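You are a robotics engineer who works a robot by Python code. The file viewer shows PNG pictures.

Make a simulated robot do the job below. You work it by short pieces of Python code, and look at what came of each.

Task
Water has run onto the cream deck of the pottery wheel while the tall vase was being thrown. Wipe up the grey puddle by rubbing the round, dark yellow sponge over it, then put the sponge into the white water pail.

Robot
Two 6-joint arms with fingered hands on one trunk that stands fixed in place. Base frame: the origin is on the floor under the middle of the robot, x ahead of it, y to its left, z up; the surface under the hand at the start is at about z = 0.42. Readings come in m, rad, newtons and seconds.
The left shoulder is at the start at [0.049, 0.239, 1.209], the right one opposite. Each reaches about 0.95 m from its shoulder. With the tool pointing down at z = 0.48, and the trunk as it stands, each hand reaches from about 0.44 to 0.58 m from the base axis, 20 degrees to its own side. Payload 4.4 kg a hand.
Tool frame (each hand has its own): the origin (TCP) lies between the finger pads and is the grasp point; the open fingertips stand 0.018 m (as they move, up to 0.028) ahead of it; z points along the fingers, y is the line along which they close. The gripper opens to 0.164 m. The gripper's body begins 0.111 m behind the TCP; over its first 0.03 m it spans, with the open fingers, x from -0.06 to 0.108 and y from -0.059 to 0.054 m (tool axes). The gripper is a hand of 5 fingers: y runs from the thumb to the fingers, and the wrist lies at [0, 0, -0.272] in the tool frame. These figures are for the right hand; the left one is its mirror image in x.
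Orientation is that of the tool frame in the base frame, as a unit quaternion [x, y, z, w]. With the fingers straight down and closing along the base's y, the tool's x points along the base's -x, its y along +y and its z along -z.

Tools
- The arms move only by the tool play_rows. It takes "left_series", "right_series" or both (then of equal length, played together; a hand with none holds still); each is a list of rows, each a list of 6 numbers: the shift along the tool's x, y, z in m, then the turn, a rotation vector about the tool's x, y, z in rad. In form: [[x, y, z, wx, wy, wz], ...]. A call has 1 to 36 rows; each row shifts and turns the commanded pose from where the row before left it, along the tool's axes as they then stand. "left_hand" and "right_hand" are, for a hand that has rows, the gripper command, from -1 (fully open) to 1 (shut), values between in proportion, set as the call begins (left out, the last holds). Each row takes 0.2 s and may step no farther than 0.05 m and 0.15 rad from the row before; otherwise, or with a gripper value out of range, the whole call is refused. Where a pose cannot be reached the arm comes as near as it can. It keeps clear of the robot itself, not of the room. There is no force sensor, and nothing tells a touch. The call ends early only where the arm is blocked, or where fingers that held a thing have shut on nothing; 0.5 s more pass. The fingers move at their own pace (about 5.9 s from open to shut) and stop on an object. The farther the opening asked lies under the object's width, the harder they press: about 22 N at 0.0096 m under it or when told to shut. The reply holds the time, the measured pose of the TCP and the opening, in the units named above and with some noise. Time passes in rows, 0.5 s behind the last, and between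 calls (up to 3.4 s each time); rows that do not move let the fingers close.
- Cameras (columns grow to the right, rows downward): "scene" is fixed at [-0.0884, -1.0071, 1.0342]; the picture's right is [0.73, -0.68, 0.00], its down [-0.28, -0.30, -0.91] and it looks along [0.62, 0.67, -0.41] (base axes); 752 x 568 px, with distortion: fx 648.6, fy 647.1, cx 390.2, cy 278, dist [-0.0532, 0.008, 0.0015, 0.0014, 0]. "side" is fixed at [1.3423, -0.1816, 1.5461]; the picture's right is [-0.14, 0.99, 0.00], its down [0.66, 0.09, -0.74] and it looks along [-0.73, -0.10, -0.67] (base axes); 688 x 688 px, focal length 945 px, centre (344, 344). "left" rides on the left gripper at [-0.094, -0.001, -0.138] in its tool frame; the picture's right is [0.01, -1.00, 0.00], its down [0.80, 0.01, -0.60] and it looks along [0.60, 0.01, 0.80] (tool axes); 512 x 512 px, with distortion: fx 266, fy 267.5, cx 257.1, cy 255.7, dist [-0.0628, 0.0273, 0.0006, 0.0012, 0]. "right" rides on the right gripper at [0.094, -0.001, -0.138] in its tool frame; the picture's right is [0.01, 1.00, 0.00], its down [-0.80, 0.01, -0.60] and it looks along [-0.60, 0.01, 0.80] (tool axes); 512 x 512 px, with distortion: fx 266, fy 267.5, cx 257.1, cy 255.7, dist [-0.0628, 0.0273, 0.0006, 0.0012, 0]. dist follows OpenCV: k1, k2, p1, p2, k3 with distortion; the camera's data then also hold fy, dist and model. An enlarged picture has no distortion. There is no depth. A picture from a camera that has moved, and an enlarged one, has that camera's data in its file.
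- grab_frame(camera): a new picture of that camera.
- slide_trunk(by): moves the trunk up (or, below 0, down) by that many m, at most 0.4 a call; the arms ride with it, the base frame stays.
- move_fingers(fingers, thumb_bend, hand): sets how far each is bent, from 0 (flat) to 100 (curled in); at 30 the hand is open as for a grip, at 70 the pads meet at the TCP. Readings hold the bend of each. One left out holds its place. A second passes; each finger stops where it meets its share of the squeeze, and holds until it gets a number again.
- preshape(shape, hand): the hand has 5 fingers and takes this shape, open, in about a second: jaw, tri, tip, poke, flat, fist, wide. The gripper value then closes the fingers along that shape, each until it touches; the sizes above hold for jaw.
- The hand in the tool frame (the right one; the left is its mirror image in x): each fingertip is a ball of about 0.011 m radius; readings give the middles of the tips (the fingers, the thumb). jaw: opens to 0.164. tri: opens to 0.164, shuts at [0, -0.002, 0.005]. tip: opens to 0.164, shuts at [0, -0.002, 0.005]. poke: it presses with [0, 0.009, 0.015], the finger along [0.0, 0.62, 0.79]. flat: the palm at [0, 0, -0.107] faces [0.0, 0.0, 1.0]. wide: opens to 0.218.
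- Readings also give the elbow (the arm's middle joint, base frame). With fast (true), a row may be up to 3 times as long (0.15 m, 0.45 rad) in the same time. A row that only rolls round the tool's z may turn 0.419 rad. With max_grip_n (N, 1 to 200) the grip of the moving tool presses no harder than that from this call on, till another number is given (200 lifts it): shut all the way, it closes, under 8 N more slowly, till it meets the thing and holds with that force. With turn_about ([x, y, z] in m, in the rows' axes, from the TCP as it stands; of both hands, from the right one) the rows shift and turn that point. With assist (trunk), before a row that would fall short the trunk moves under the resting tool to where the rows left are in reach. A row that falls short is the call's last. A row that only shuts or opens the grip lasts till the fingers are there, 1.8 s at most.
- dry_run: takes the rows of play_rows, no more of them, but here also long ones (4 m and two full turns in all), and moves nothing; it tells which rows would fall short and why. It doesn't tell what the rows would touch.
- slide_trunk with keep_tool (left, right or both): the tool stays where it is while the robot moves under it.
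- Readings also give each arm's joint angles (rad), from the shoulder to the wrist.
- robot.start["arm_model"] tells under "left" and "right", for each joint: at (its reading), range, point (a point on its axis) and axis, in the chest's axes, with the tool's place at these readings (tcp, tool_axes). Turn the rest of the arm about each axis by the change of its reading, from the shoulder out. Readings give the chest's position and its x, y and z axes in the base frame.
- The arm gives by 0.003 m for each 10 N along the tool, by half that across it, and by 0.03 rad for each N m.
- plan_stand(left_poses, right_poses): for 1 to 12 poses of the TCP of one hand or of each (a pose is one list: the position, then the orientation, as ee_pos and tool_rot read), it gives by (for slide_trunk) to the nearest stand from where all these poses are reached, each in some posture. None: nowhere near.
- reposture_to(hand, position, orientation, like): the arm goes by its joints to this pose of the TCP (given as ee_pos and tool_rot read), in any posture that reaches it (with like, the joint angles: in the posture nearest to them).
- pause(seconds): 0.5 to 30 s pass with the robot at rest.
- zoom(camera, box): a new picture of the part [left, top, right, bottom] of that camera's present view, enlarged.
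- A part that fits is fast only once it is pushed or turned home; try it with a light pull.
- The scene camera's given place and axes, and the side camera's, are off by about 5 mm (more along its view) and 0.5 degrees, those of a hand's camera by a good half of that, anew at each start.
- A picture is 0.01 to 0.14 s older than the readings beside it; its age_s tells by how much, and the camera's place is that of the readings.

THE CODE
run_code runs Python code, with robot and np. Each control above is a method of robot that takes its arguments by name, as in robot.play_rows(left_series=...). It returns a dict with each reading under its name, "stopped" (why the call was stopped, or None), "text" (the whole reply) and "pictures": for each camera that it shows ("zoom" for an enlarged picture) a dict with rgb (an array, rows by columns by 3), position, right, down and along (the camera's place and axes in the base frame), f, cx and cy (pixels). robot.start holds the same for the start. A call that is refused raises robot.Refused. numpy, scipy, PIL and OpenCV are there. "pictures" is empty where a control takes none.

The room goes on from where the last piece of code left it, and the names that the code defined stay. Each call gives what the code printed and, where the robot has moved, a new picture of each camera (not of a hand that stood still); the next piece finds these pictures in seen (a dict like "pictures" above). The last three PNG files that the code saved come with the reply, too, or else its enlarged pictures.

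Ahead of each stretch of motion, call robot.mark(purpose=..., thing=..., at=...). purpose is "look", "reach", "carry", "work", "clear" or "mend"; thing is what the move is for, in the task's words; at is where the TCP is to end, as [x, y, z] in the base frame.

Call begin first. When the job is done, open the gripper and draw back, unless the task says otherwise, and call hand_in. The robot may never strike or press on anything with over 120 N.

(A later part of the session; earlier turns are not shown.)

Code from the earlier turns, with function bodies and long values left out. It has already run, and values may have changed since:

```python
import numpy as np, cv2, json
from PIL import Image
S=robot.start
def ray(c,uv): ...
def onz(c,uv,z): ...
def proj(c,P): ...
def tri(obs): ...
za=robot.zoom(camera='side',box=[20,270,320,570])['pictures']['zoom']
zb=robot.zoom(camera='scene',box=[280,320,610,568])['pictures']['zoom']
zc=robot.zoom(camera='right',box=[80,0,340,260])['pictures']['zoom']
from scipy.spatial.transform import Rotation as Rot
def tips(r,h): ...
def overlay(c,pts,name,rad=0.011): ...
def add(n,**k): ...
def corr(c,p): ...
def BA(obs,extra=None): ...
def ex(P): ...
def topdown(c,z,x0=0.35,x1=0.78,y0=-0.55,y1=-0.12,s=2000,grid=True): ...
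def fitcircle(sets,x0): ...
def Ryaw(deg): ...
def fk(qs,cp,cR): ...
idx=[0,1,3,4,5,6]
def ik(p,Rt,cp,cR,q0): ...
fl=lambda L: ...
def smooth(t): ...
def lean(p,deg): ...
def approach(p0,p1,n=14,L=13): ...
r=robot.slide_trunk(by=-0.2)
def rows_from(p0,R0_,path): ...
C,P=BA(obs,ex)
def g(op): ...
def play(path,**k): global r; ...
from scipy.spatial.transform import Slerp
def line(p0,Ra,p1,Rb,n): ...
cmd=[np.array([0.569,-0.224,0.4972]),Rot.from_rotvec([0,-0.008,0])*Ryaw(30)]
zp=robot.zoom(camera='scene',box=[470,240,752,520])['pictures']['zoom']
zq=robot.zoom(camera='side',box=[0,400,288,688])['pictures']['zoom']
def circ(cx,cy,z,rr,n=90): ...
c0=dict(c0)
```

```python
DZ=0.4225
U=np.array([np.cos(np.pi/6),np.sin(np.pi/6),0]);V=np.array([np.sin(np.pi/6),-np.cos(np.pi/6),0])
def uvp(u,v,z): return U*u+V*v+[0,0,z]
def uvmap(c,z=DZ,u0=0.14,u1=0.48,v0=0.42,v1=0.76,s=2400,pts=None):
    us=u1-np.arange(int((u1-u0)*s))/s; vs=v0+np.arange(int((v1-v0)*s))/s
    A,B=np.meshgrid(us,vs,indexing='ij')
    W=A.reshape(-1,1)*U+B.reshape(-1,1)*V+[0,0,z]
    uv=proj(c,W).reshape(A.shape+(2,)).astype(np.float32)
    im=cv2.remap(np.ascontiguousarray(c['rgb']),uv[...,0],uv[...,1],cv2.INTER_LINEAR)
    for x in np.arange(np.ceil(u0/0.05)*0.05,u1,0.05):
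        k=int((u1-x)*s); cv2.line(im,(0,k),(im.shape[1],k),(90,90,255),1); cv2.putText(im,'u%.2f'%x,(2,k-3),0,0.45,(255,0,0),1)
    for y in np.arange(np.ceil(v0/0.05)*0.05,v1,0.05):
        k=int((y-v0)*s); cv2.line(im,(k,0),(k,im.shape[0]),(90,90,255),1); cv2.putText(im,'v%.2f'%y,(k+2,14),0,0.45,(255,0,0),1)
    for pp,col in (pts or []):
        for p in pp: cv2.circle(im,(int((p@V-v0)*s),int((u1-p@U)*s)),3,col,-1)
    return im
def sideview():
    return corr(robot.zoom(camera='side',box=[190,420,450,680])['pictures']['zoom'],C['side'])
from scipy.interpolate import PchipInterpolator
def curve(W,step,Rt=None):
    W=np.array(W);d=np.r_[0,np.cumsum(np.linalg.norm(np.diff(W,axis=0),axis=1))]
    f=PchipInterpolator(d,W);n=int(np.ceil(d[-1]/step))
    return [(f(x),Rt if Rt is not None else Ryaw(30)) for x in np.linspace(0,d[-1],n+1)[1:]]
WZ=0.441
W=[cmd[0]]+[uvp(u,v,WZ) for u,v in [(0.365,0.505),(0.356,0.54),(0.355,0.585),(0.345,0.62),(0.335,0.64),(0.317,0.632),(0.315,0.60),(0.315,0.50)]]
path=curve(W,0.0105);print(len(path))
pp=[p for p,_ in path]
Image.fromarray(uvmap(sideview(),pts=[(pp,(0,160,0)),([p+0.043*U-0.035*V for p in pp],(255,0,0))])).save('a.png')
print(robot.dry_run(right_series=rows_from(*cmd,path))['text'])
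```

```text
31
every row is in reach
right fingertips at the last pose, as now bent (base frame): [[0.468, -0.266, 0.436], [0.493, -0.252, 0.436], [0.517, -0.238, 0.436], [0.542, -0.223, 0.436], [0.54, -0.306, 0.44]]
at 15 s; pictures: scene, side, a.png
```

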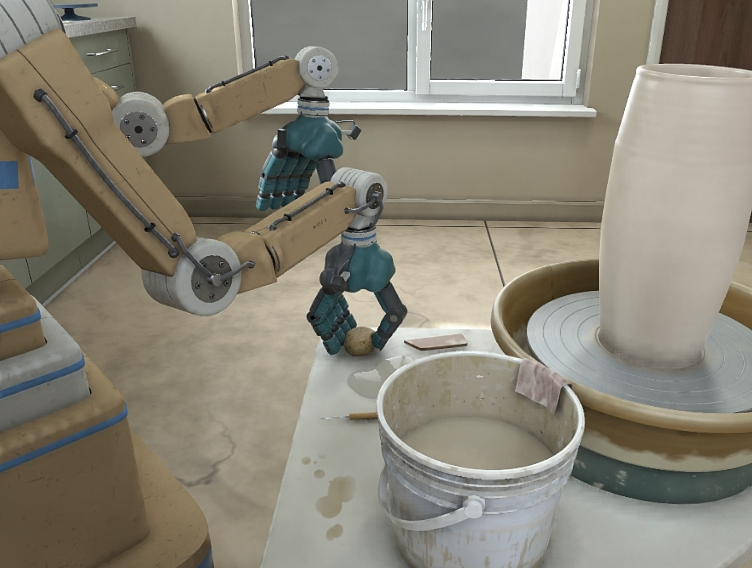

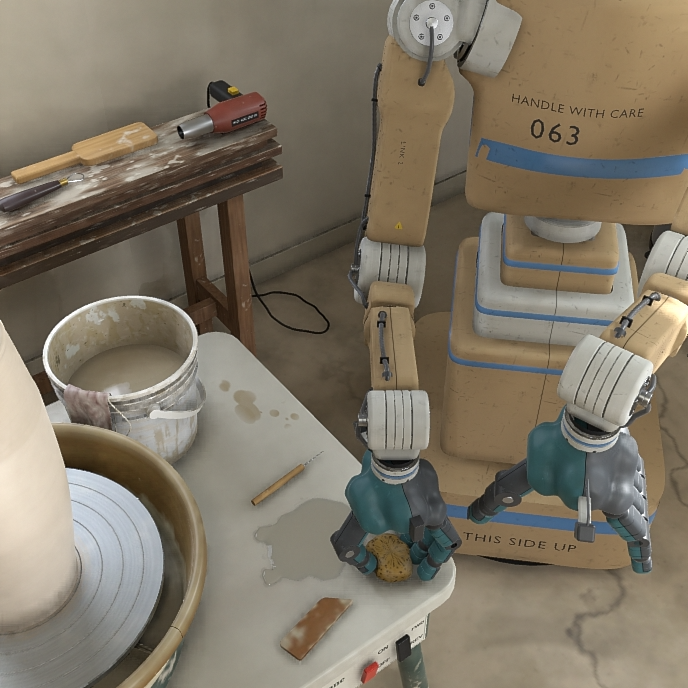

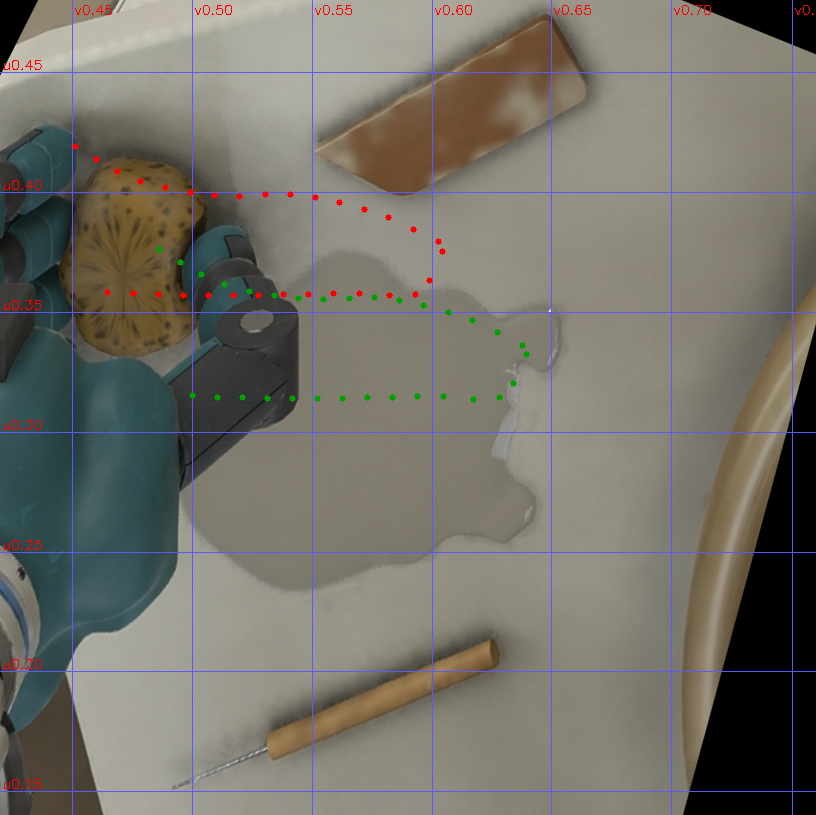

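```python
robot.mark(purpose='work',thing='grey puddle',at=[float(a) for a in path[-1][0]])
play(path,right_hand=g(0.044))
Image.fromarray(uvmap(sideview())).save('a.png')
Image.fromarray(robot.zoom(camera='right',box=[60,40,400,380])['pictures']['zoom']['rgb']).save('b.png')
Image.fromarray(robot.zoom(camera='scene',box=[300,310,430,408])['pictures']['zoom']['rgb']).save('c.png')
```

```text
t: 22.0
left_ee_pos: [0.6157, -0.0158, 0.6188]
left_tool_rot: [-0.002, 0.998, 0.001, -0.061]
left_opening: 0.1639
left_shape: jaw
left_bend: [30.0, 30.0]
left_fingertips: [[-0.0424, 0.0924, 0.0061], [-0.0134, 0.0933, 0.0063], [0.0147, 0.0928, 0.0064], [0.0421, 0.0934, 0.0062], [-0.0002, -0.097, 0.003]]
left_joint angles: [1.136, -0.164, 0.0, 1.019, 0.072, -2.03, 2.03]
left_elbow: [0.3555, 0.1179, 0.8091]
right_ee_pos: [0.5219, -0.2764, 0.4426]
right_tool_rot: [-0.26, 0.966, 0.0, 0.002]
right_opening: 0.0444
right_shape: jaw
right_bend: [59.0, 59.0]
right_fingertips: [[0.0434, 0.0337, 0.0065], [0.0136, 0.0338, 0.0076], [-0.0142, 0.0341, 0.0072], [-0.0434, 0.0344, 0.007], [0.0, -0.0386, 0.0038]]
right_joint angles: [0.424, 0.229, 0.0, 1.571, 0.23, -1.805, -1.97]
right_elbow: [0.1899, -0.3077, 0.6665]
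right joints allow a turn about the tool's z of: [4.887, -1.047]
trunk travel left (down, up): [-0.25, 0.492]
chest position: [0.0483, -0.0015, 0.9959]
chest axes: [[0.9857, 0.0003, -0.1682], [0.0, 1.0, 0.0018], [0.1682, -0.0018, 0.9857]]
stopped None err [-0.0009 -0.0009  0.0016] [ 0.001  -0.0039  0.0022]
[[ 0.4675 -0.269   0.4359]
 [ 0.4932 -0.254   0.4349]
 [ 0.5171 -0.2398  0.4354]
 [ 0.5422 -0.2249  0.4357]
 [ 0.5413 -0.3098  0.4388]]
at 22 s; pictures: scene, right, side, a.png, b.png, c.png
```

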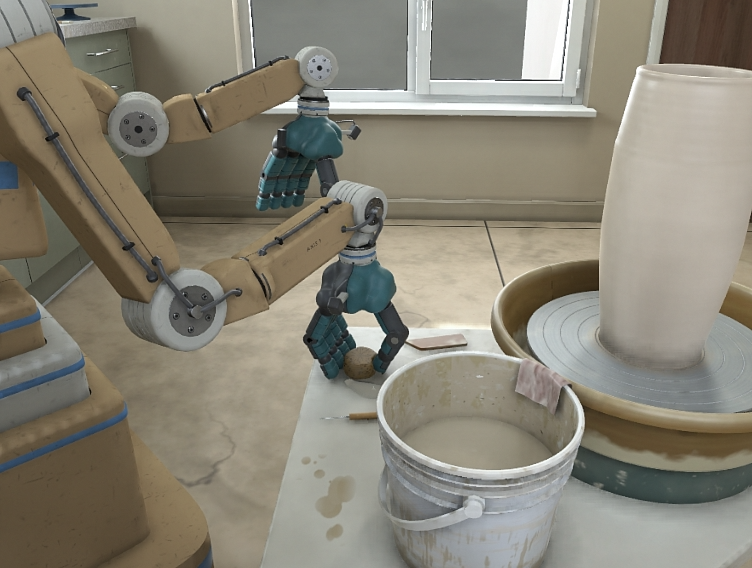

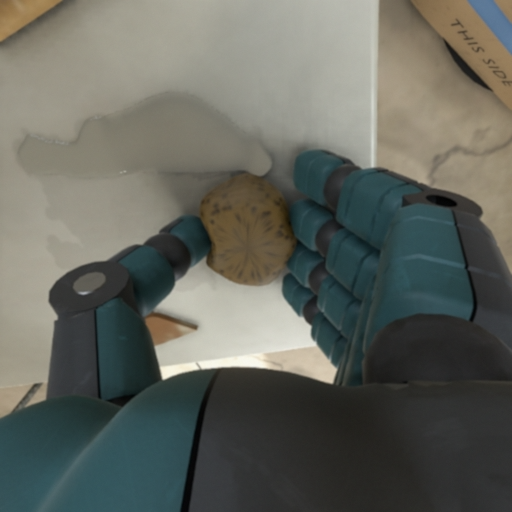

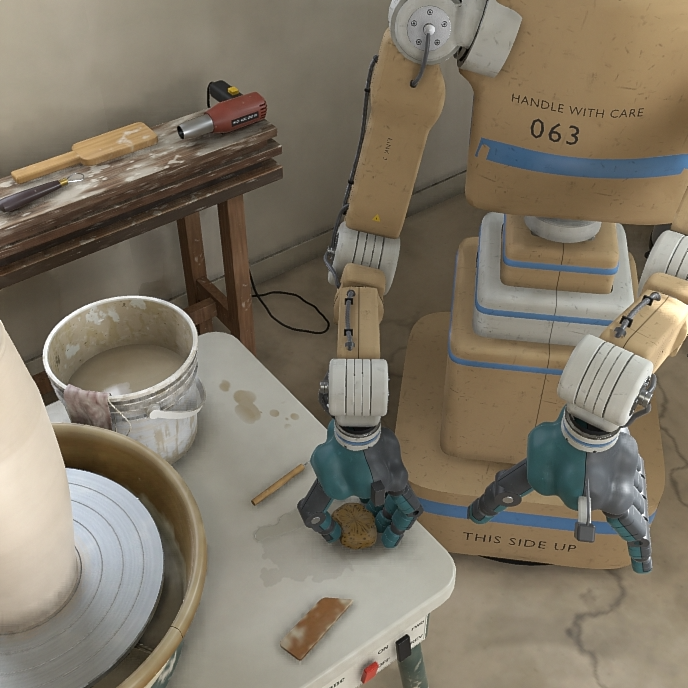

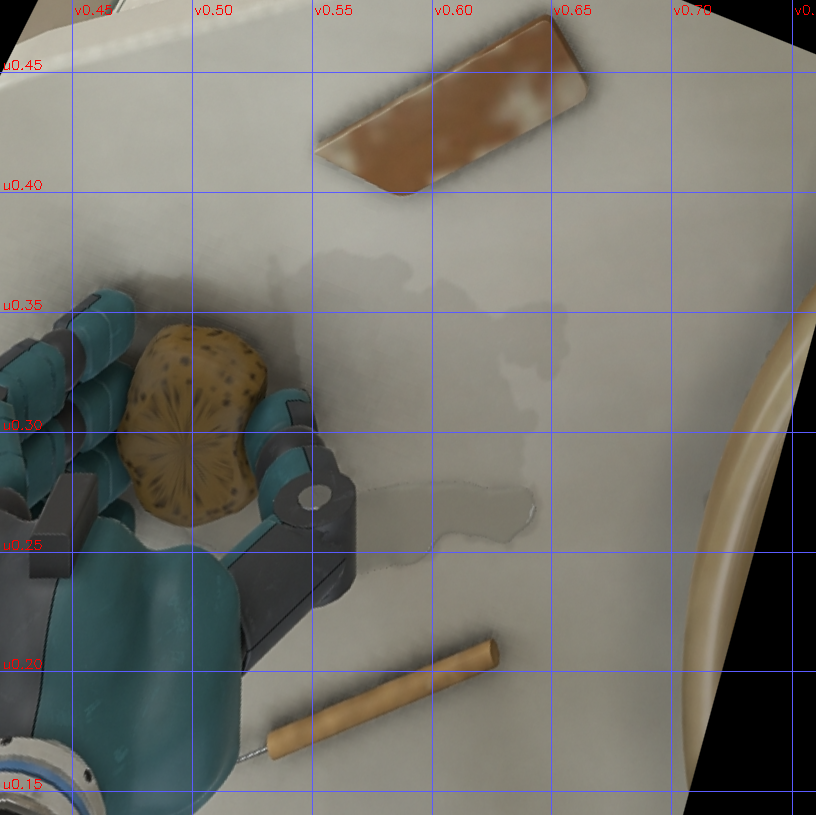

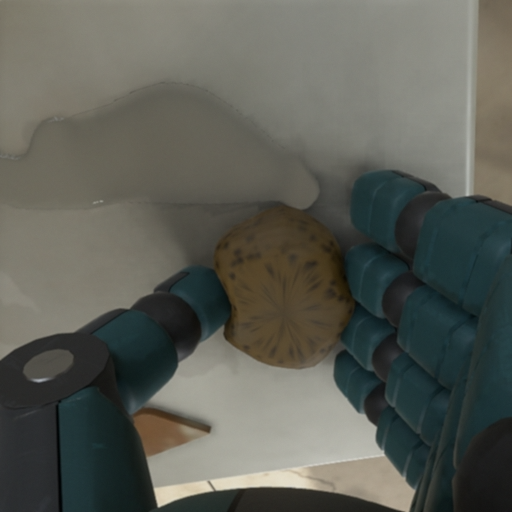

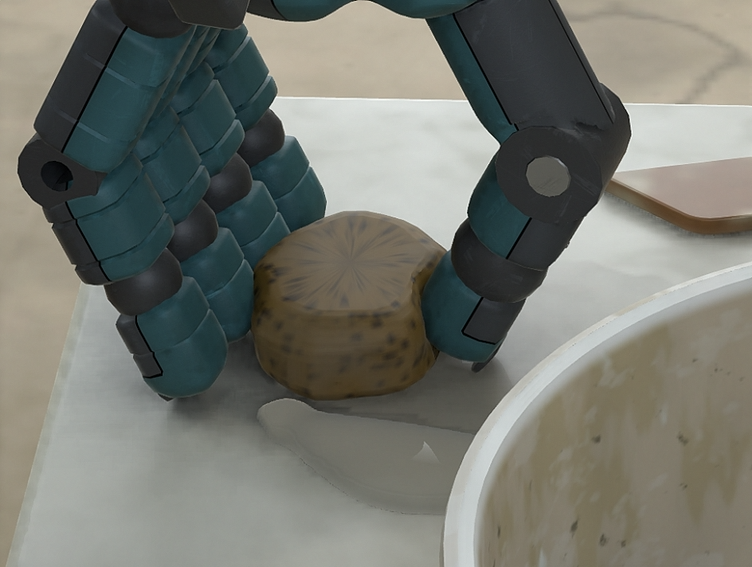

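```python
W=[cmd[0]]+[uvp(u,v,WZ) for u,v in [(0.29,0.492),(0.266,0.502),(0.254,0.535),(0.257,0.585),(0.268,0.623),(0.288,0.634),(0.315,0.638),(0.336,0.638),(0.347,0.61),(0.354,0.575),(0.350,0.545),(0.335,0.52)]]
path=curve(W,0.0108);print(len(path))
d=robot.dry_run(right_series=rows_from(*cmd,path))['text'];print(d)
if d.startswith('every row'):
    robot.mark(purpose='work',thing='grey puddle',at=[float(a) for a in path[-1][0]])
    play(path)
Image.fromarray(uvmap(sideview())).save('a.png')
Image.fromarray(robot.zoom(camera='right',box=[0,20,380,400])['pictures']['zoom']['rgb']).save('b.png')
Image.fromarray(robot.zoom(camera='scene',box=[300,310,430,408])['pictures']['zoom']['rgb']).save('c.png')
```

```text
35
every row is in reach
right fingertips at the last pose, as now bent (base frame): [[0.496, -0.275, 0.435], [0.521, -0.26, 0.435], [0.545, -0.246, 0.435], [0.57, -0.232, 0.435], [0.569, -0.315, 0.438]]
t: 29.4
left_ee_pos: [0.6158, -0.0159, 0.6189]
left_tool_rot: [-0.002, 0.998, 0.001, -0.061]
left_opening: 0.1639
left_shape: jaw
left_bend: [30.0, 30.0]
left_fingertips: [[-0.0424, 0.0924, 0.0061], [-0.0134, 0.0933, 0.0063], [0.0147, 0.0928, 0.0064], [0.0421, 0.0934, 0.0062], [-0.0002, -0.097, 0.003]]
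left_joint angles: [1.136, -0.164, 0.0, 1.021, 0.072, -2.032, 2.03]
left_elbow: [0.3555, 0.1179, 0.8091]
right_ee_pos: [0.5512, -0.2827, 0.4417]
right_tool_rot: [-0.26, 0.966, 0.0, 0.002]
right_opening: 0.0444
right_shape: jaw
right_bend: [59.0, 59.0]
right_fingertips: [[0.0434, 0.0337, 0.0065], [0.0136, 0.0338, 0.0076], [-0.0142, 0.0341, 0.0072], [-0.0434, 0.0344, 0.007], [0.0, -0.0386, 0.0038]]
right_joint angles: [0.501, 0.253, 0.0, 1.459, 0.253, -1.766, -1.977]
right_elbow: [0.2213, -0.313, 0.6808]
right joints allow a turn about the tool's z of: [4.887, -0.873]
trunk travel left (down, up): [-0.25, 0.492]
chest position: [0.0485, -0.0016, 0.9959]
chest axes: [[0.9857, 0.0004, -0.1685], [0.0, 1.0, 0.0019], [0.1685, -0.0019, 0.9857]]
stopped None err [0.0011 0.0001 0.0007] [ 0.001  -0.0039  0.0022]
[[ 0.4968 -0.2753  0.435 ]
 [ 0.5225 -0.2603  0.434 ]
 [ 0.5464 -0.2461  0.4345]
 [ 0.5715 -0.2312  0.4348]
 [ 0.5706 -0.3161  0.4379]]
at 29 s; pictures: scene, right, side, a.png, b.png, c.png
```

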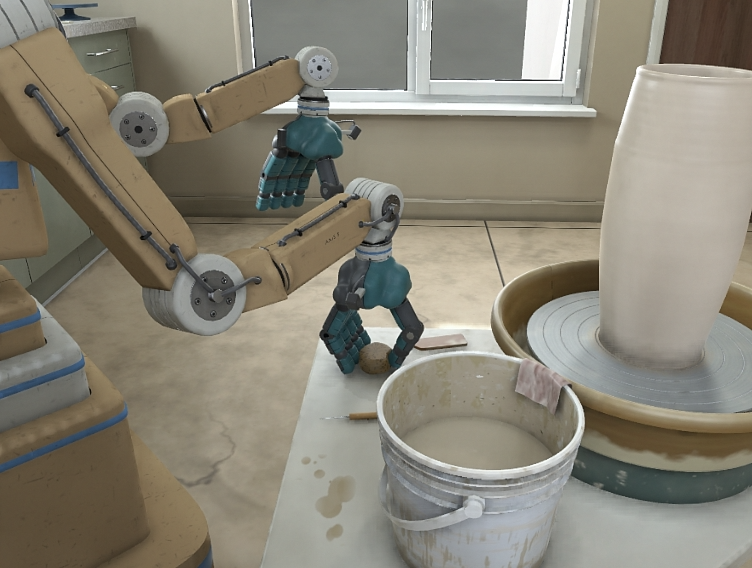

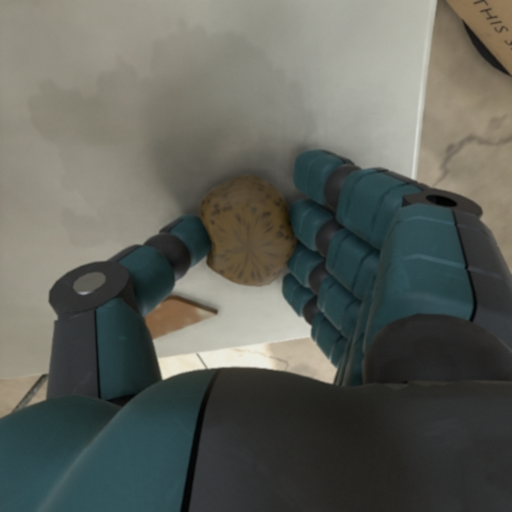

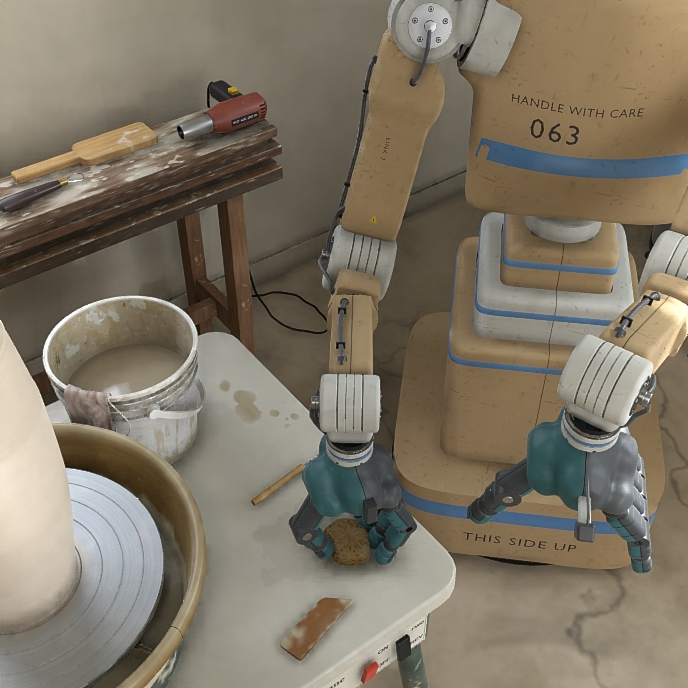

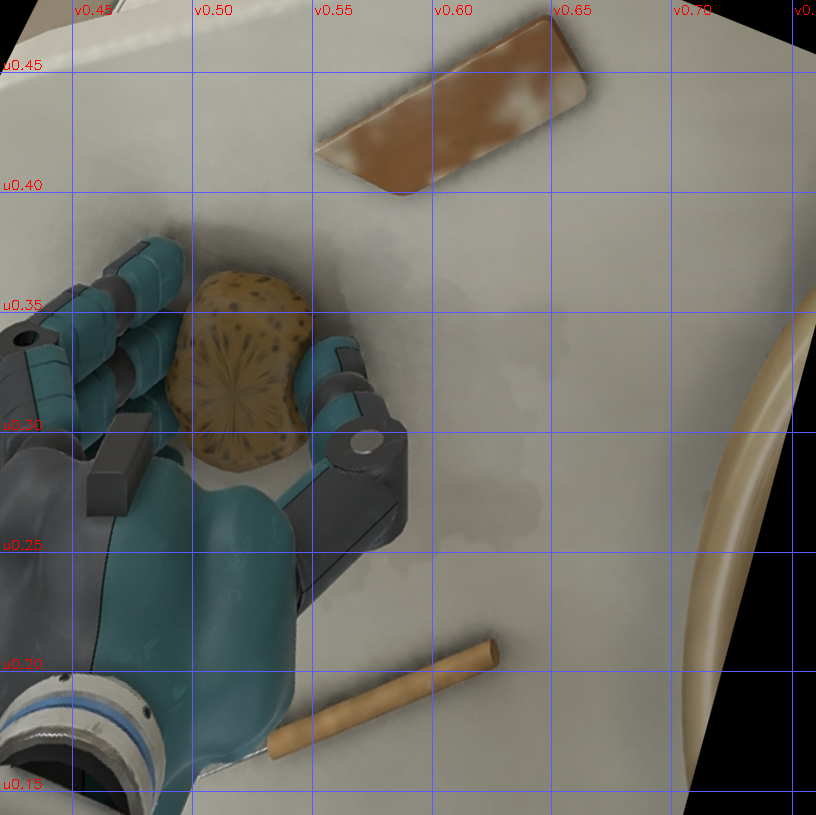

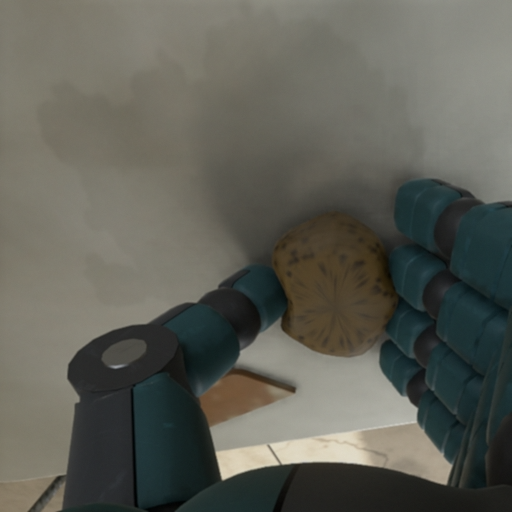

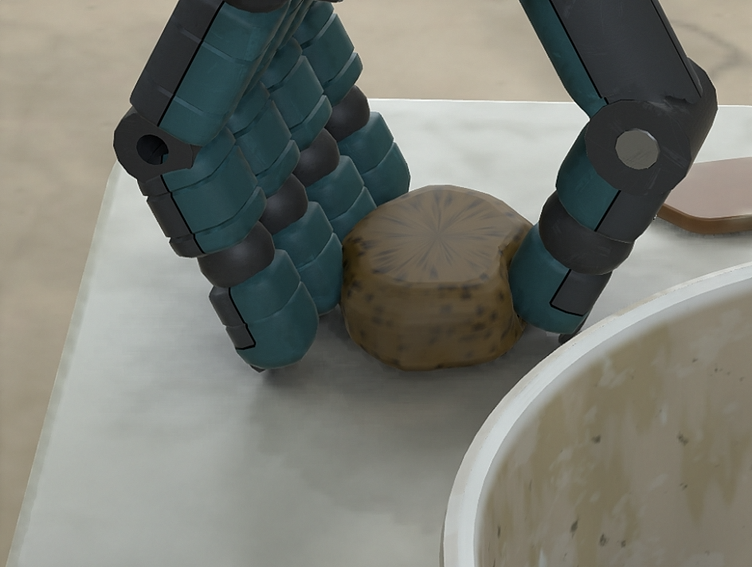

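```python
m_prev=uvmap(sideview())
W=[cmd[0]]+[uvp(u,v,WZ) for u,v in [(0.30,0.50),(0.268,0.505),(0.255,0.54),(0.258,0.585),(0.270,0.623),(0.294,0.62),(0.301,0.59),(0.30,0.555)]]
path=curve(W,0.0115);print(len(path))
d=robot.dry_run(right_series=rows_from(*cmd,path))['text'];print(d)
if d.startswith('every row'):
    robot.mark(purpose='work',thing='grey puddle',at=[float(a) for a in path[-1][0]])
    play(path)
Image.fromarray(uvmap(sideview())).save('a.png')
Image.fromarray(robot.zoom(camera='right',box=[40,20,420,400])['pictures']['zoom']['rgb']).save('b.png')
Image.fromarray(robot.zoom(camera='left',box=[342,90,512,260])['pictures']['zoom']['rgb']).save('c.png')
```

```text
25
every row is in reach
right fingertips at the last pose, as now bent (base frame): [[0.483, -0.323, 0.435], [0.508, -0.308, 0.435], [0.532, -0.294, 0.435], [0.557, -0.28, 0.435], [0.556, -0.363, 0.438]]
t: 34.9
left_ee_pos: [0.6158, -0.0159, 0.6188]
left_tool_rot: [-0.002, 0.998, 0.001, -0.061]
left_opening: 0.1639
left_shape: jaw
left_bend: [30.0, 30.0]
left_fingertips: [[-0.0424, 0.0924, 0.0061], [-0.0134, 0.0933, 0.0063], [0.0147, 0.0928, 0.0064], [0.0421, 0.0934, 0.0062], [-0.0002, -0.097, 0.003]]
left_joint angles: [1.136, -0.164, 0.0, 1.021, 0.073, -2.03, 2.03]
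left_elbow: [0.3539, 0.119, 0.8082]
right_ee_pos: [0.5369, -0.3304, 0.4411]
right_tool_rot: [-0.26, 0.966, 0.001, 0.002]
right_opening: 0.0444
right_shape: jaw
right_bend: [59.0, 59.0]
right_fingertips: [[0.0434, 0.0337, 0.0065], [0.0136, 0.0338, 0.0076], [-0.0142, 0.0341, 0.0072], [-0.0434, 0.0344, 0.007], [0.0, -0.0386, 0.0038]]
right_joint angles: [0.454, 0.361, 0.0, 1.48, 0.36, -1.749, -1.995]
right_elbow: [0.2043, -0.349, 0.6859]
right joints allow a turn about the tool's z of: [4.887, -0.873]
trunk travel left (down, up): [-0.25, 0.492]
chest position: [0.0484, -0.002, 0.9959]
chest axes: [[0.9857, 0.0004, -0.1684], [0.0, 1.0, 0.0023], [0.1684, -0.0022, 0.9857]]
stopped None err [-0.0004  0.0002  0.0001] [ 0.003  -0.0033  0.0022]
[[ 0.4825 -0.323   0.4344]
 [ 0.5082 -0.308   0.4335]
 [ 0.5321 -0.2938  0.434 ]
 [ 0.5572 -0.2788  0.4343]
 [ 0.5563 -0.3638  0.4373]]
at 35 s; pictures: scene, right, side, a.png, b.png, c.png
```

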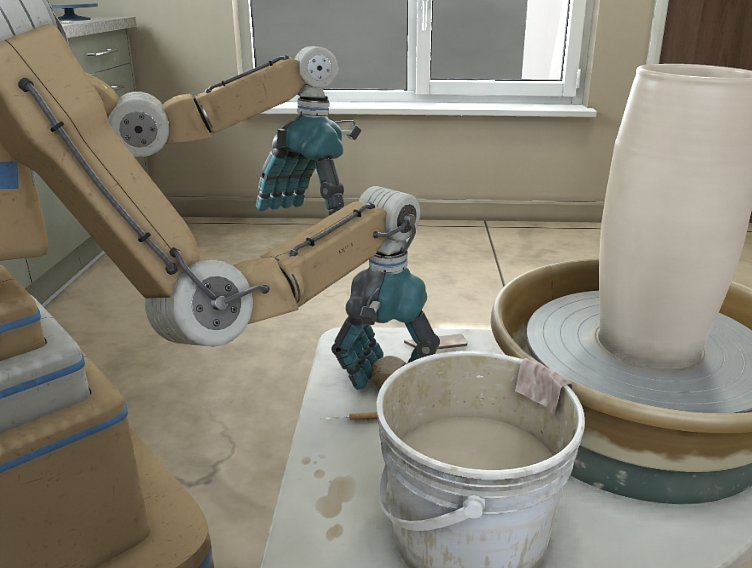

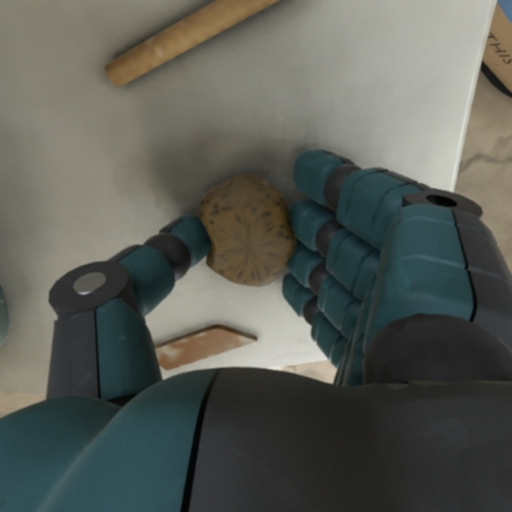

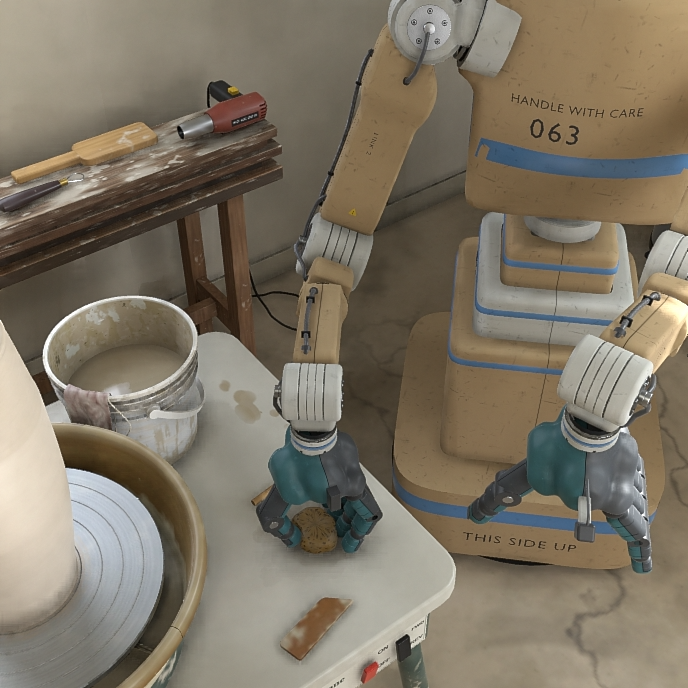

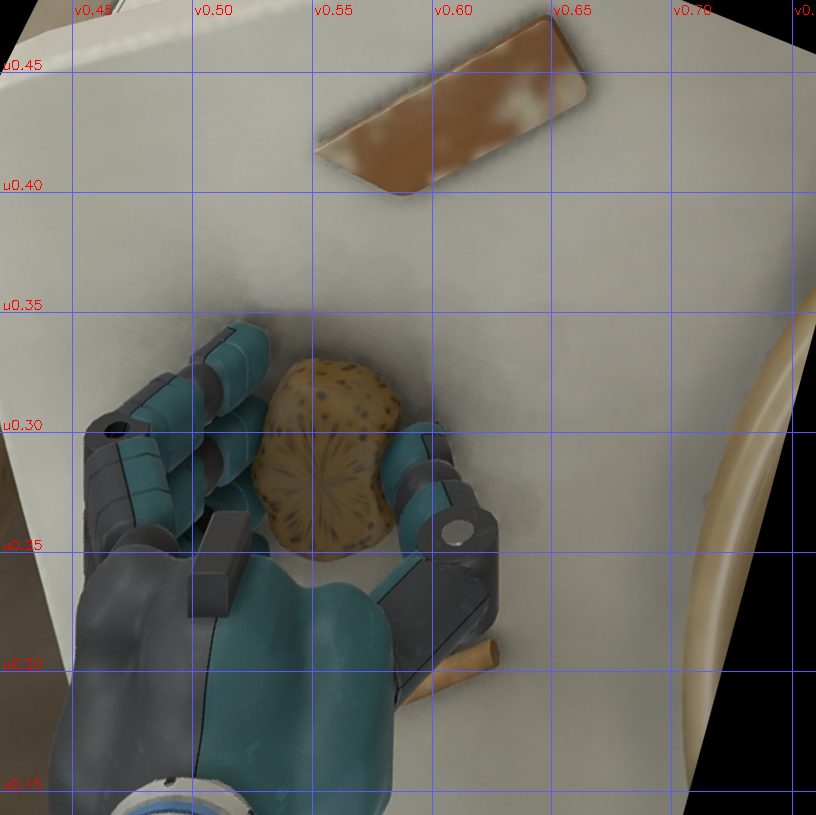

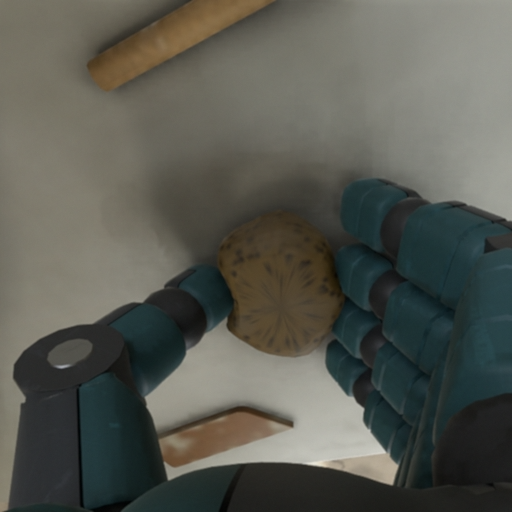

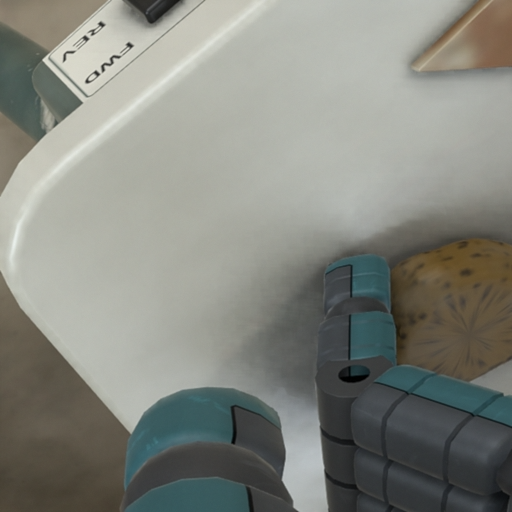

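```python
cs,cc,cr=corr(za,C['side']),corr(zb,C['scene']),corr(zc,C['right'])
pail,_=fitcircle([(cs,[(53,200),(250,59),(407,160),(330,268),(130,95),(350,80)]),(cc,[(220,200),(400,70),(690,230),(480,350),(300,93)]),(cr,[(29,160),(150,15),(338,210),(290,338),(100,316)])],[0.35,-0.65,0.6,0.11])
water,_=fitcircle([(cs,[(270,171),(160,200),(370,197)]),(cc,[(420,217),(300,250),(600,290)]),(cr,[(102,160),(190,63),(240,315),(130,255)])],[0.35,-0.65,0.5,0.1])
print(pail,water)
cp2=np.array(r['chest position']);cR2=np.array(r['chest axes']).T
W=np.array([cmd[0],[0.533,-0.342,0.50],[0.495,-0.415,0.605],[0.447,-0.50,0.662],[0.402,-0.595,0.675],[0.379,-0.647,0.655]])
dd=np.r_[0,np.cumsum(np.linalg.norm(np.diff(W,axis=0),axis=1))]
f=PchipInterpolator(dd,W); fL=PchipInterpolator(dd,[0,3,11,7,1,0])
n=19;path=[]
for k in range(1,n+1):
    s=smooth(k/n)*dd[-1];p=f(s);path.append((p,lean(p,float(fL(s)))*Ryaw(30)))
qq=r['right_joint angles']
for p,Rt in path+[(np.array([0.379,-0.647,0.55]),Ryaw(30))]:
    qq,e=ik(p,Rt,cp2,cR2,qq);th=p+Rt.apply([0,-0.04,0.02])
    print(p,qq.round(2),round(e,4),'rim',round(np.hypot(np.hypot(*(th[:2]-pail[:2]))-0.108,th[2]-pail[2]),3),'pan',round(np.hypot(p[0]-.75,p[1]+.669)-.235,3))
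print(robot.dry_run(right_series=rows_from(*cmd,path+[(np.array([0.379,-0.647,0.55]),Ryaw(30))]))['text'])
```

```text
[ 0.3794 -0.6467  0.6108  0.112 ] [ 0.3772 -0.6469  0.5249  0.095 ]
[ 0.5373 -0.331   0.4449] [ 0.47  0.37  0.    1.45  0.37 -1.74 -2.  ] 0.0 rim 0.292 pan 0.164
[ 0.5369 -0.3323  0.4561] [ 0.47  0.38  0.    1.49  0.38 -1.76 -1.99] 0.0 rim 0.284 pan 0.163
[ 0.5358 -0.3352  0.4732] [ 0.46  0.4   0.    1.54  0.41 -1.79 -1.97] 0.0 rim 0.271 pan 0.162
[ 0.5337 -0.3404  0.4944] [ 0.45  0.44  0.    1.61  0.45 -1.83 -1.94] 0.0 rim 0.254 pan 0.158
[ 0.5299 -0.3489  0.5183] [ 0.43  0.49  0.    1.69  0.5  -1.85 -1.91] 0.0 rim 0.234 pan 0.153
[ 0.5225 -0.3636  0.5445] [ 0.4   0.58  0.    1.79  0.59 -1.85 -1.86] 0.0 rim 0.208 pan 0.146
[ 0.5119 -0.3836  0.5715] [ 0.35  0.69  0.    1.88  0.69 -1.82 -1.8 ] 0.0 rim 0.177 pan 0.137
[ 0.4994 -0.4068  0.5969] [ 0.3   0.83  0.    1.95  0.81 -1.77 -1.74] 0.0 rim 0.145 pan 0.128
[ 0.486  -0.4312  0.62  ] [ 0.27  0.99  0.    1.98  0.95 -1.72 -1.69] 0.0 rim 0.114 pan 0.12
[ 0.47   -0.4587  0.642 ] [ 0.22  1.16  0.    1.98  1.1  -1.65 -1.66] 0.0 rim 0.084 pan 0.115
[ 0.4534 -0.488   0.6582] [ 0.15  1.34  0.    1.96  1.25 -1.54 -1.68] 0.0 rim 0.058 pan 0.112
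[ 0.438  -0.5178  0.666 ] [ 0.06  1.49  0.    1.91  1.39 -1.43 -1.73] 0.0 rim 0.042 pan 0.112
[ 0.4235 -0.5481  0.6713] [-0.03  1.62  0.    1.84  1.52 -1.33 -1.82] 0.0 rim 0.046 pan 0.113
[ 0.4105 -0.5764  0.6743] [-0.13  1.72  0.    1.76  1.66 -1.24 -1.93] 0.0 rim 0.064 pan 0.117
[ 0.3995 -0.6005  0.6747] [-0.26  1.84  0.    1.69  1.81 -1.12 -2.04] 0.0 rim 0.08 pan 0.122
[ 0.3908 -0.6199  0.6693] [-0.35  1.89  0.    1.64  1.9  -1.05 -2.13] 0.0 rim 0.085 pan 0.128
[ 0.3844 -0.6345  0.6621] [-0.32  1.84  0.    1.6   1.86 -1.09 -2.17] 0.0 rim 0.081 pan 0.132
[ 0.3804 -0.6438  0.6569] [-0.31  1.8   0.    1.58  1.83 -1.11 -2.19] 0.0 rim 0.075 pan 0.135
[ 0.379 -0.647  0.655] [-0.31  1.79  0.    1.57  1.82 -1.12 -2.2 ] 0.0 rim 0.072 pan 0.137
[ 0.379 -0.647  0.55 ] [-0.04  1.31  0.    1.47  1.34 -1.34 -2.21] 0.0 rim 0.106 pan 0.137
right hand would fall short: row 15, 16, 17 (row 15: the arm can't take that pose from this posture; short by 0.009 m and 0.0 rad; another posture of the arm reaches the last pose; with assist the robot looks for a place from which the rows are in reach)
right fingertips at the last pose, as now bent (base frame): [[0.325, -0.639, 0.543], [0.35, -0.625, 0.543], [0.374, -0.611, 0.543], [0.399, -0.596, 0.543], [0.398, -0.68, 0.546]]
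at 35 s; pictures: scene, side
```

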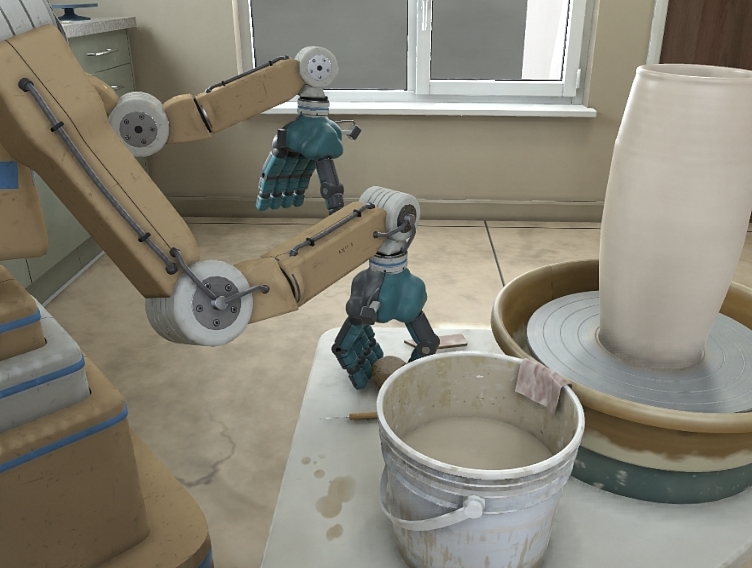

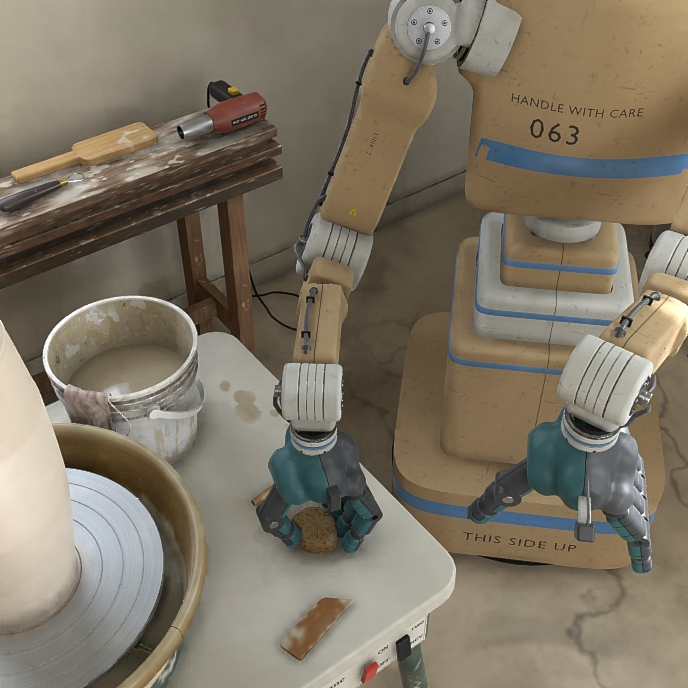

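```python
def tilt(ax,ay):
    return Rot.from_rotvec(np.cross([0,0,-1],[np.radians(ax),np.radians(ay),0]))
W=np.array([cmd[0],[0.533,-0.342,0.50],[0.497,-0.412,0.605],[0.449,-0.497,0.664],[0.402,-0.595,0.672],[0.379,-0.647,0.645]])
dd=np.r_[0,np.cumsum(np.linalg.norm(np.diff(W,axis=0),axis=1))]
f=PchipInterpolator(dd,W); fL=PchipInterpolator(dd,[[0,0],[3,0],[10,-3],[6,-7],[0,-9],[0,-8]])
n=19;path=[]
for k in range(1,n+1):
    s=smooth(k/n)*dd[-1];p=f(s);path.append((p,tilt(*fL(s))*Ryaw(30)))
down=line(*path[-1],[0.379,-0.647,0.55],Ryaw(30),6)
qq=r['right_joint angles']
for p,Rt in path+down:
    qq,e=ik(p,Rt,cp2,cR2,qq)
    pts=p+Rt.apply([[0,-0.05,0.017],[0,0,0.022],[0.043,0.04,0.018],[-0.043,0.04,0.018],[0,-0.025,0.022],[0.055,0.08,-0.045],[-0.055,0.08,-0.045],[0,-0.08,-0.045]])
    print(p,qq.round(2),round(e,4),'rim',round(np.hypot(np.hypot(*(pts[:,:2]-pail[:2]).T)-0.108,pts[:,2]-pail[2]).min(),3))
print(robot.dry_run(right_series=rows_from(*cmd,path+down))['text'])
```

```text
[ 0.5373 -0.331   0.445 ] [ 0.47  0.37  0.    1.45  0.37 -1.74 -2.  ] 0.0 rim 0.24
[ 0.5369 -0.3323  0.4562] [ 0.47  0.38  0.    1.49  0.38 -1.76 -1.99] 0.0 rim 0.233
[ 0.5357 -0.3353  0.4734] [ 0.46  0.4   0.    1.54  0.41 -1.79 -1.97] 0.0 rim 0.223
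[ 0.5336 -0.3405  0.4949] [ 0.45  0.44  0.    1.61  0.45 -1.83 -1.94] 0.0 rim 0.209
[ 0.5298 -0.3492  0.5191] [ 0.43  0.49  0.    1.69  0.5  -1.85 -1.91] 0.0 rim 0.192
[ 0.5225 -0.3638  0.546 ] [ 0.4   0.57  0.    1.79  0.57 -1.86 -1.86] 0.0 rim 0.171
[ 0.5121 -0.3836  0.5735] [ 0.36  0.68  0.    1.88  0.67 -1.85 -1.8 ] 0.0 rim 0.149
[ 0.5    -0.4065  0.5993] [ 0.32  0.81  0.    1.95  0.78 -1.82 -1.74] 0.0 rim 0.13
[ 0.4865 -0.4309  0.6235] [ 0.3   0.95  0.    1.98  0.9  -1.79 -1.69] 0.0 rim 0.11
[ 0.4703 -0.4587  0.6467] [ 0.26  1.11  0.    2.    1.03 -1.75 -1.66] 0.0 rim 0.082
[ 0.4536 -0.4883  0.662 ] [ 0.2   1.27  0.    1.99  1.15 -1.67 -1.65] 0.0 rim 0.061
[ 0.438  -0.5187  0.667 ] [ 0.13  1.4   0.    1.95  1.24 -1.58 -1.68] 0.0 rim 0.043
[ 0.423  -0.5498  0.6701] [ 0.06  1.5   0.    1.9   1.32 -1.51 -1.74] 0.0 rim 0.038
[ 0.4096 -0.5784  0.6717] [-0.02  1.6   0.    1.85  1.4  -1.42 -1.8 ] 0.0 rim 0.041
[ 0.3987 -0.6021  0.6713] [-0.15  1.73  0.    1.8   1.51 -1.27 -1.85] 0.0 rim 0.034
[ 0.3903 -0.6211  0.6636] [-0.26  1.81  0.    1.76  1.58 -1.15 -1.9 ] 0.0 rim 0.036
[ 0.3841 -0.6351  0.6541] [-0.29  1.8   0.    1.72  1.6  -1.11 -1.95] 0.0 rim 0.043
[ 0.3803 -0.6439  0.6474] [-0.29  1.78  0.    1.7   1.59 -1.11 -1.98] 0.0 rim 0.051
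[ 0.379 -0.647  0.645] [-0.29  1.77  0.    1.69  1.59 -1.12 -1.99] 0.0 rim 0.052
[ 0.379 -0.647  0.638] [-0.25  1.71  0.    1.68  1.54 -1.16 -2.  ] 0.0 rim 0.05
[ 0.379  -0.647   0.6204] [-0.18  1.6   0.    1.64  1.48 -1.23 -2.04] 0.0 rim 0.045
[ 0.379  -0.647   0.5975] [-0.13  1.49  0.    1.59  1.42 -1.29 -2.09] 0.0 rim 0.026
[ 0.379  -0.647   0.5746] [-0.08  1.4   0.    1.54  1.38 -1.32 -2.14] 0.0 rim 0.011
[ 0.379 -0.647  0.557] [-0.05  1.34  0.    1.49  1.35 -1.34 -2.19] 0.0 rim 0.014
[ 0.379 -0.647  0.55 ] [-0.04  1.31  0.    1.47  1.34 -1.34 -2.21] 0.0 rim 0.019
right hand would fall short: row 16 (row 16: the arm can't take that pose from this posture; short by 0.01 m and 0.0 rad; another posture of the arm reaches the last pose; with assist the robot looks for a place from which the rows are in reach)
right fingertips at the last pose, as now bent (base frame): [[0.324, -0.639, 0.544], [0.349, -0.625, 0.544], [0.374, -0.611, 0.544], [0.399, -0.596, 0.544], [0.398, -0.68, 0.547]]
at 35 s; pictures: scene, side
```

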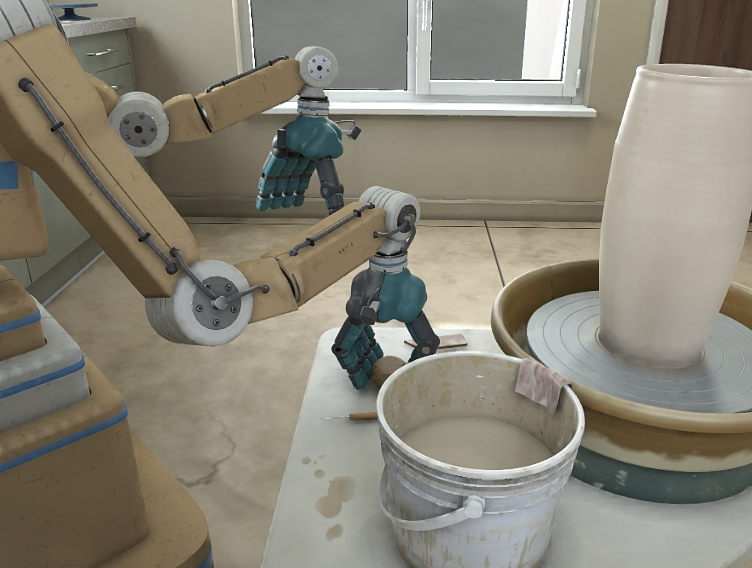

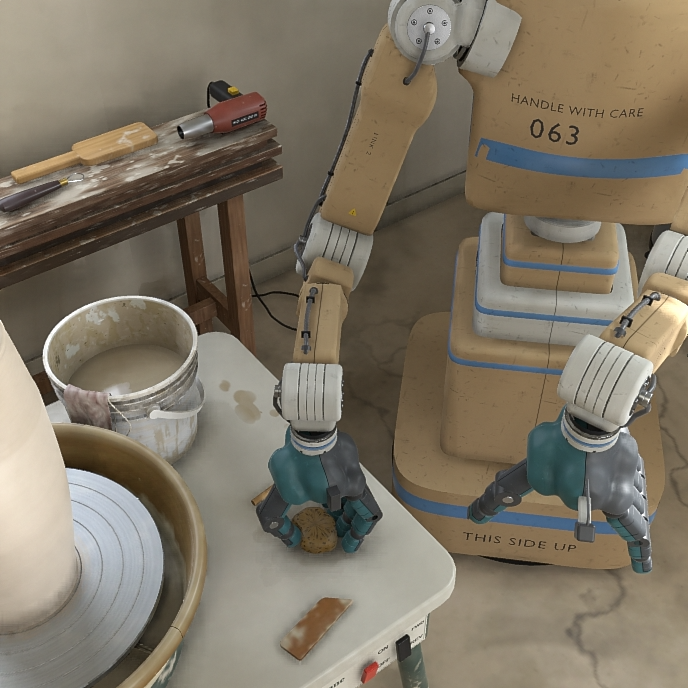

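```python
def smin(qq):
    a0,b0,_=fk(qq,cp2,cR2);J=[]
    for i in idx:
        q2=qq.copy();q2[i]+=1e-4;a,b,_=fk(q2,cp2,cR2);J.append(np.r_[a-a0,0.3*Rot.from_matrix(b@b0.T).as_rotvec()]/1e-4)
    return np.linalg.svd(np.array(J))[1][-1]
for pt in ([0.395,-0.625,0.662],[0.42,-0.625,0.662]):
  print(pt)
  for ax in (-12,-6,0,6,12):
    out=[]
    for ay in (-14,-7,0,7):
        qq,e=ik(np.array(pt),tilt(ax,ay)*Ryaw(30),cp2,cR2,[0,1.5,0,1.7,1.5,-1.4,-2])
        out.append('%5.2f %5.2f %5.2f s%.3f e%.3f'%(qq[0],qq[1],qq[5],smin(qq),e))
    print(ax,' | '.join(out))
```

```text
[0.395, -0.625, 0.662]
-12  0.23  1.31 -1.88 s0.070 e0.000 |  0.23  1.34 -1.84 s0.069 e0.000 |  0.24  1.35 -1.82 s0.068 e0.000 |  0.27  1.35 -1.84 s0.068 e0.000
-6  0.08  1.45 -1.65 s0.055 e0.000 |  0.07  1.49 -1.59 s0.054 e0.000 |  0.08  1.49 -1.58 s0.055 e0.000 |  0.11  1.47 -1.62 s0.058 e0.000
0 -0.14  1.67 -1.32 s0.031 e0.000 | -0.18  1.72 -1.23 s0.027 e0.000 | -0.17  1.70 -1.24 s0.030 e0.000 | -0.10  1.63 -1.33 s0.039 e0.000
6 -0.39  1.93 -0.94 s0.000 e0.010 | -0.40  1.93 -0.90 s0.000 e0.013 | -0.44  1.93 -0.89 s0.000 e0.011 | -0.48  1.93 -0.91 s0.000 e0.004
12 -0.42  1.93 -0.84 s0.000 e0.027 | -0.44  1.93 -0.79 s0.000 e0.031 | -0.48  1.93 -0.78 s0.000 e0.029 | -0.52  1.93 -0.82 s0.000 e0.021
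[0.42, -0.625, 0.662]
-12  0.34  1.21 -1.96 s0.078 e0.000 |  0.35  1.25 -1.92 s0.077 e0.000 |  0.37  1.26 -1.90 s0.075 e0.000 |  0.40  1.26 -1.91 s0.072 e0.000
-6  0.21  1.33 -1.77 s0.069 e0.000 |  0.21  1.37 -1.72 s0.067 e0.000 |  0.23  1.38 -1.71 s0.067 e0.000 |  0.26  1.37 -1.73 s0.067 e0.000
0  0.06  1.48 -1.53 s0.054 e0.000 |  0.04  1.52 -1.47 s0.052 e0.000 |  0.05  1.52 -1.46 s0.053 e0.000 |  0.09  1.49 -1.50 s0.056 e0.000
6 -0.17  1.70 -1.18 s0.029 e0.000 | -0.22  1.76 -1.08 s0.023 e0.000 | -0.20  1.73 -1.10 s0.027 e0.000 | -0.13  1.65 -1.20 s0.037 e0.000
12 -0.40  1.93 -0.83 s0.000 e0.011 | -0.42  1.93 -0.78 s0.000 e0.014 | -0.45  1.93 -0.77 s0.000 e0.012 | -0.49  1.93 -0.80 s0.000 e0.005
at 35 s; pictures: none, as the robot has not moved
```

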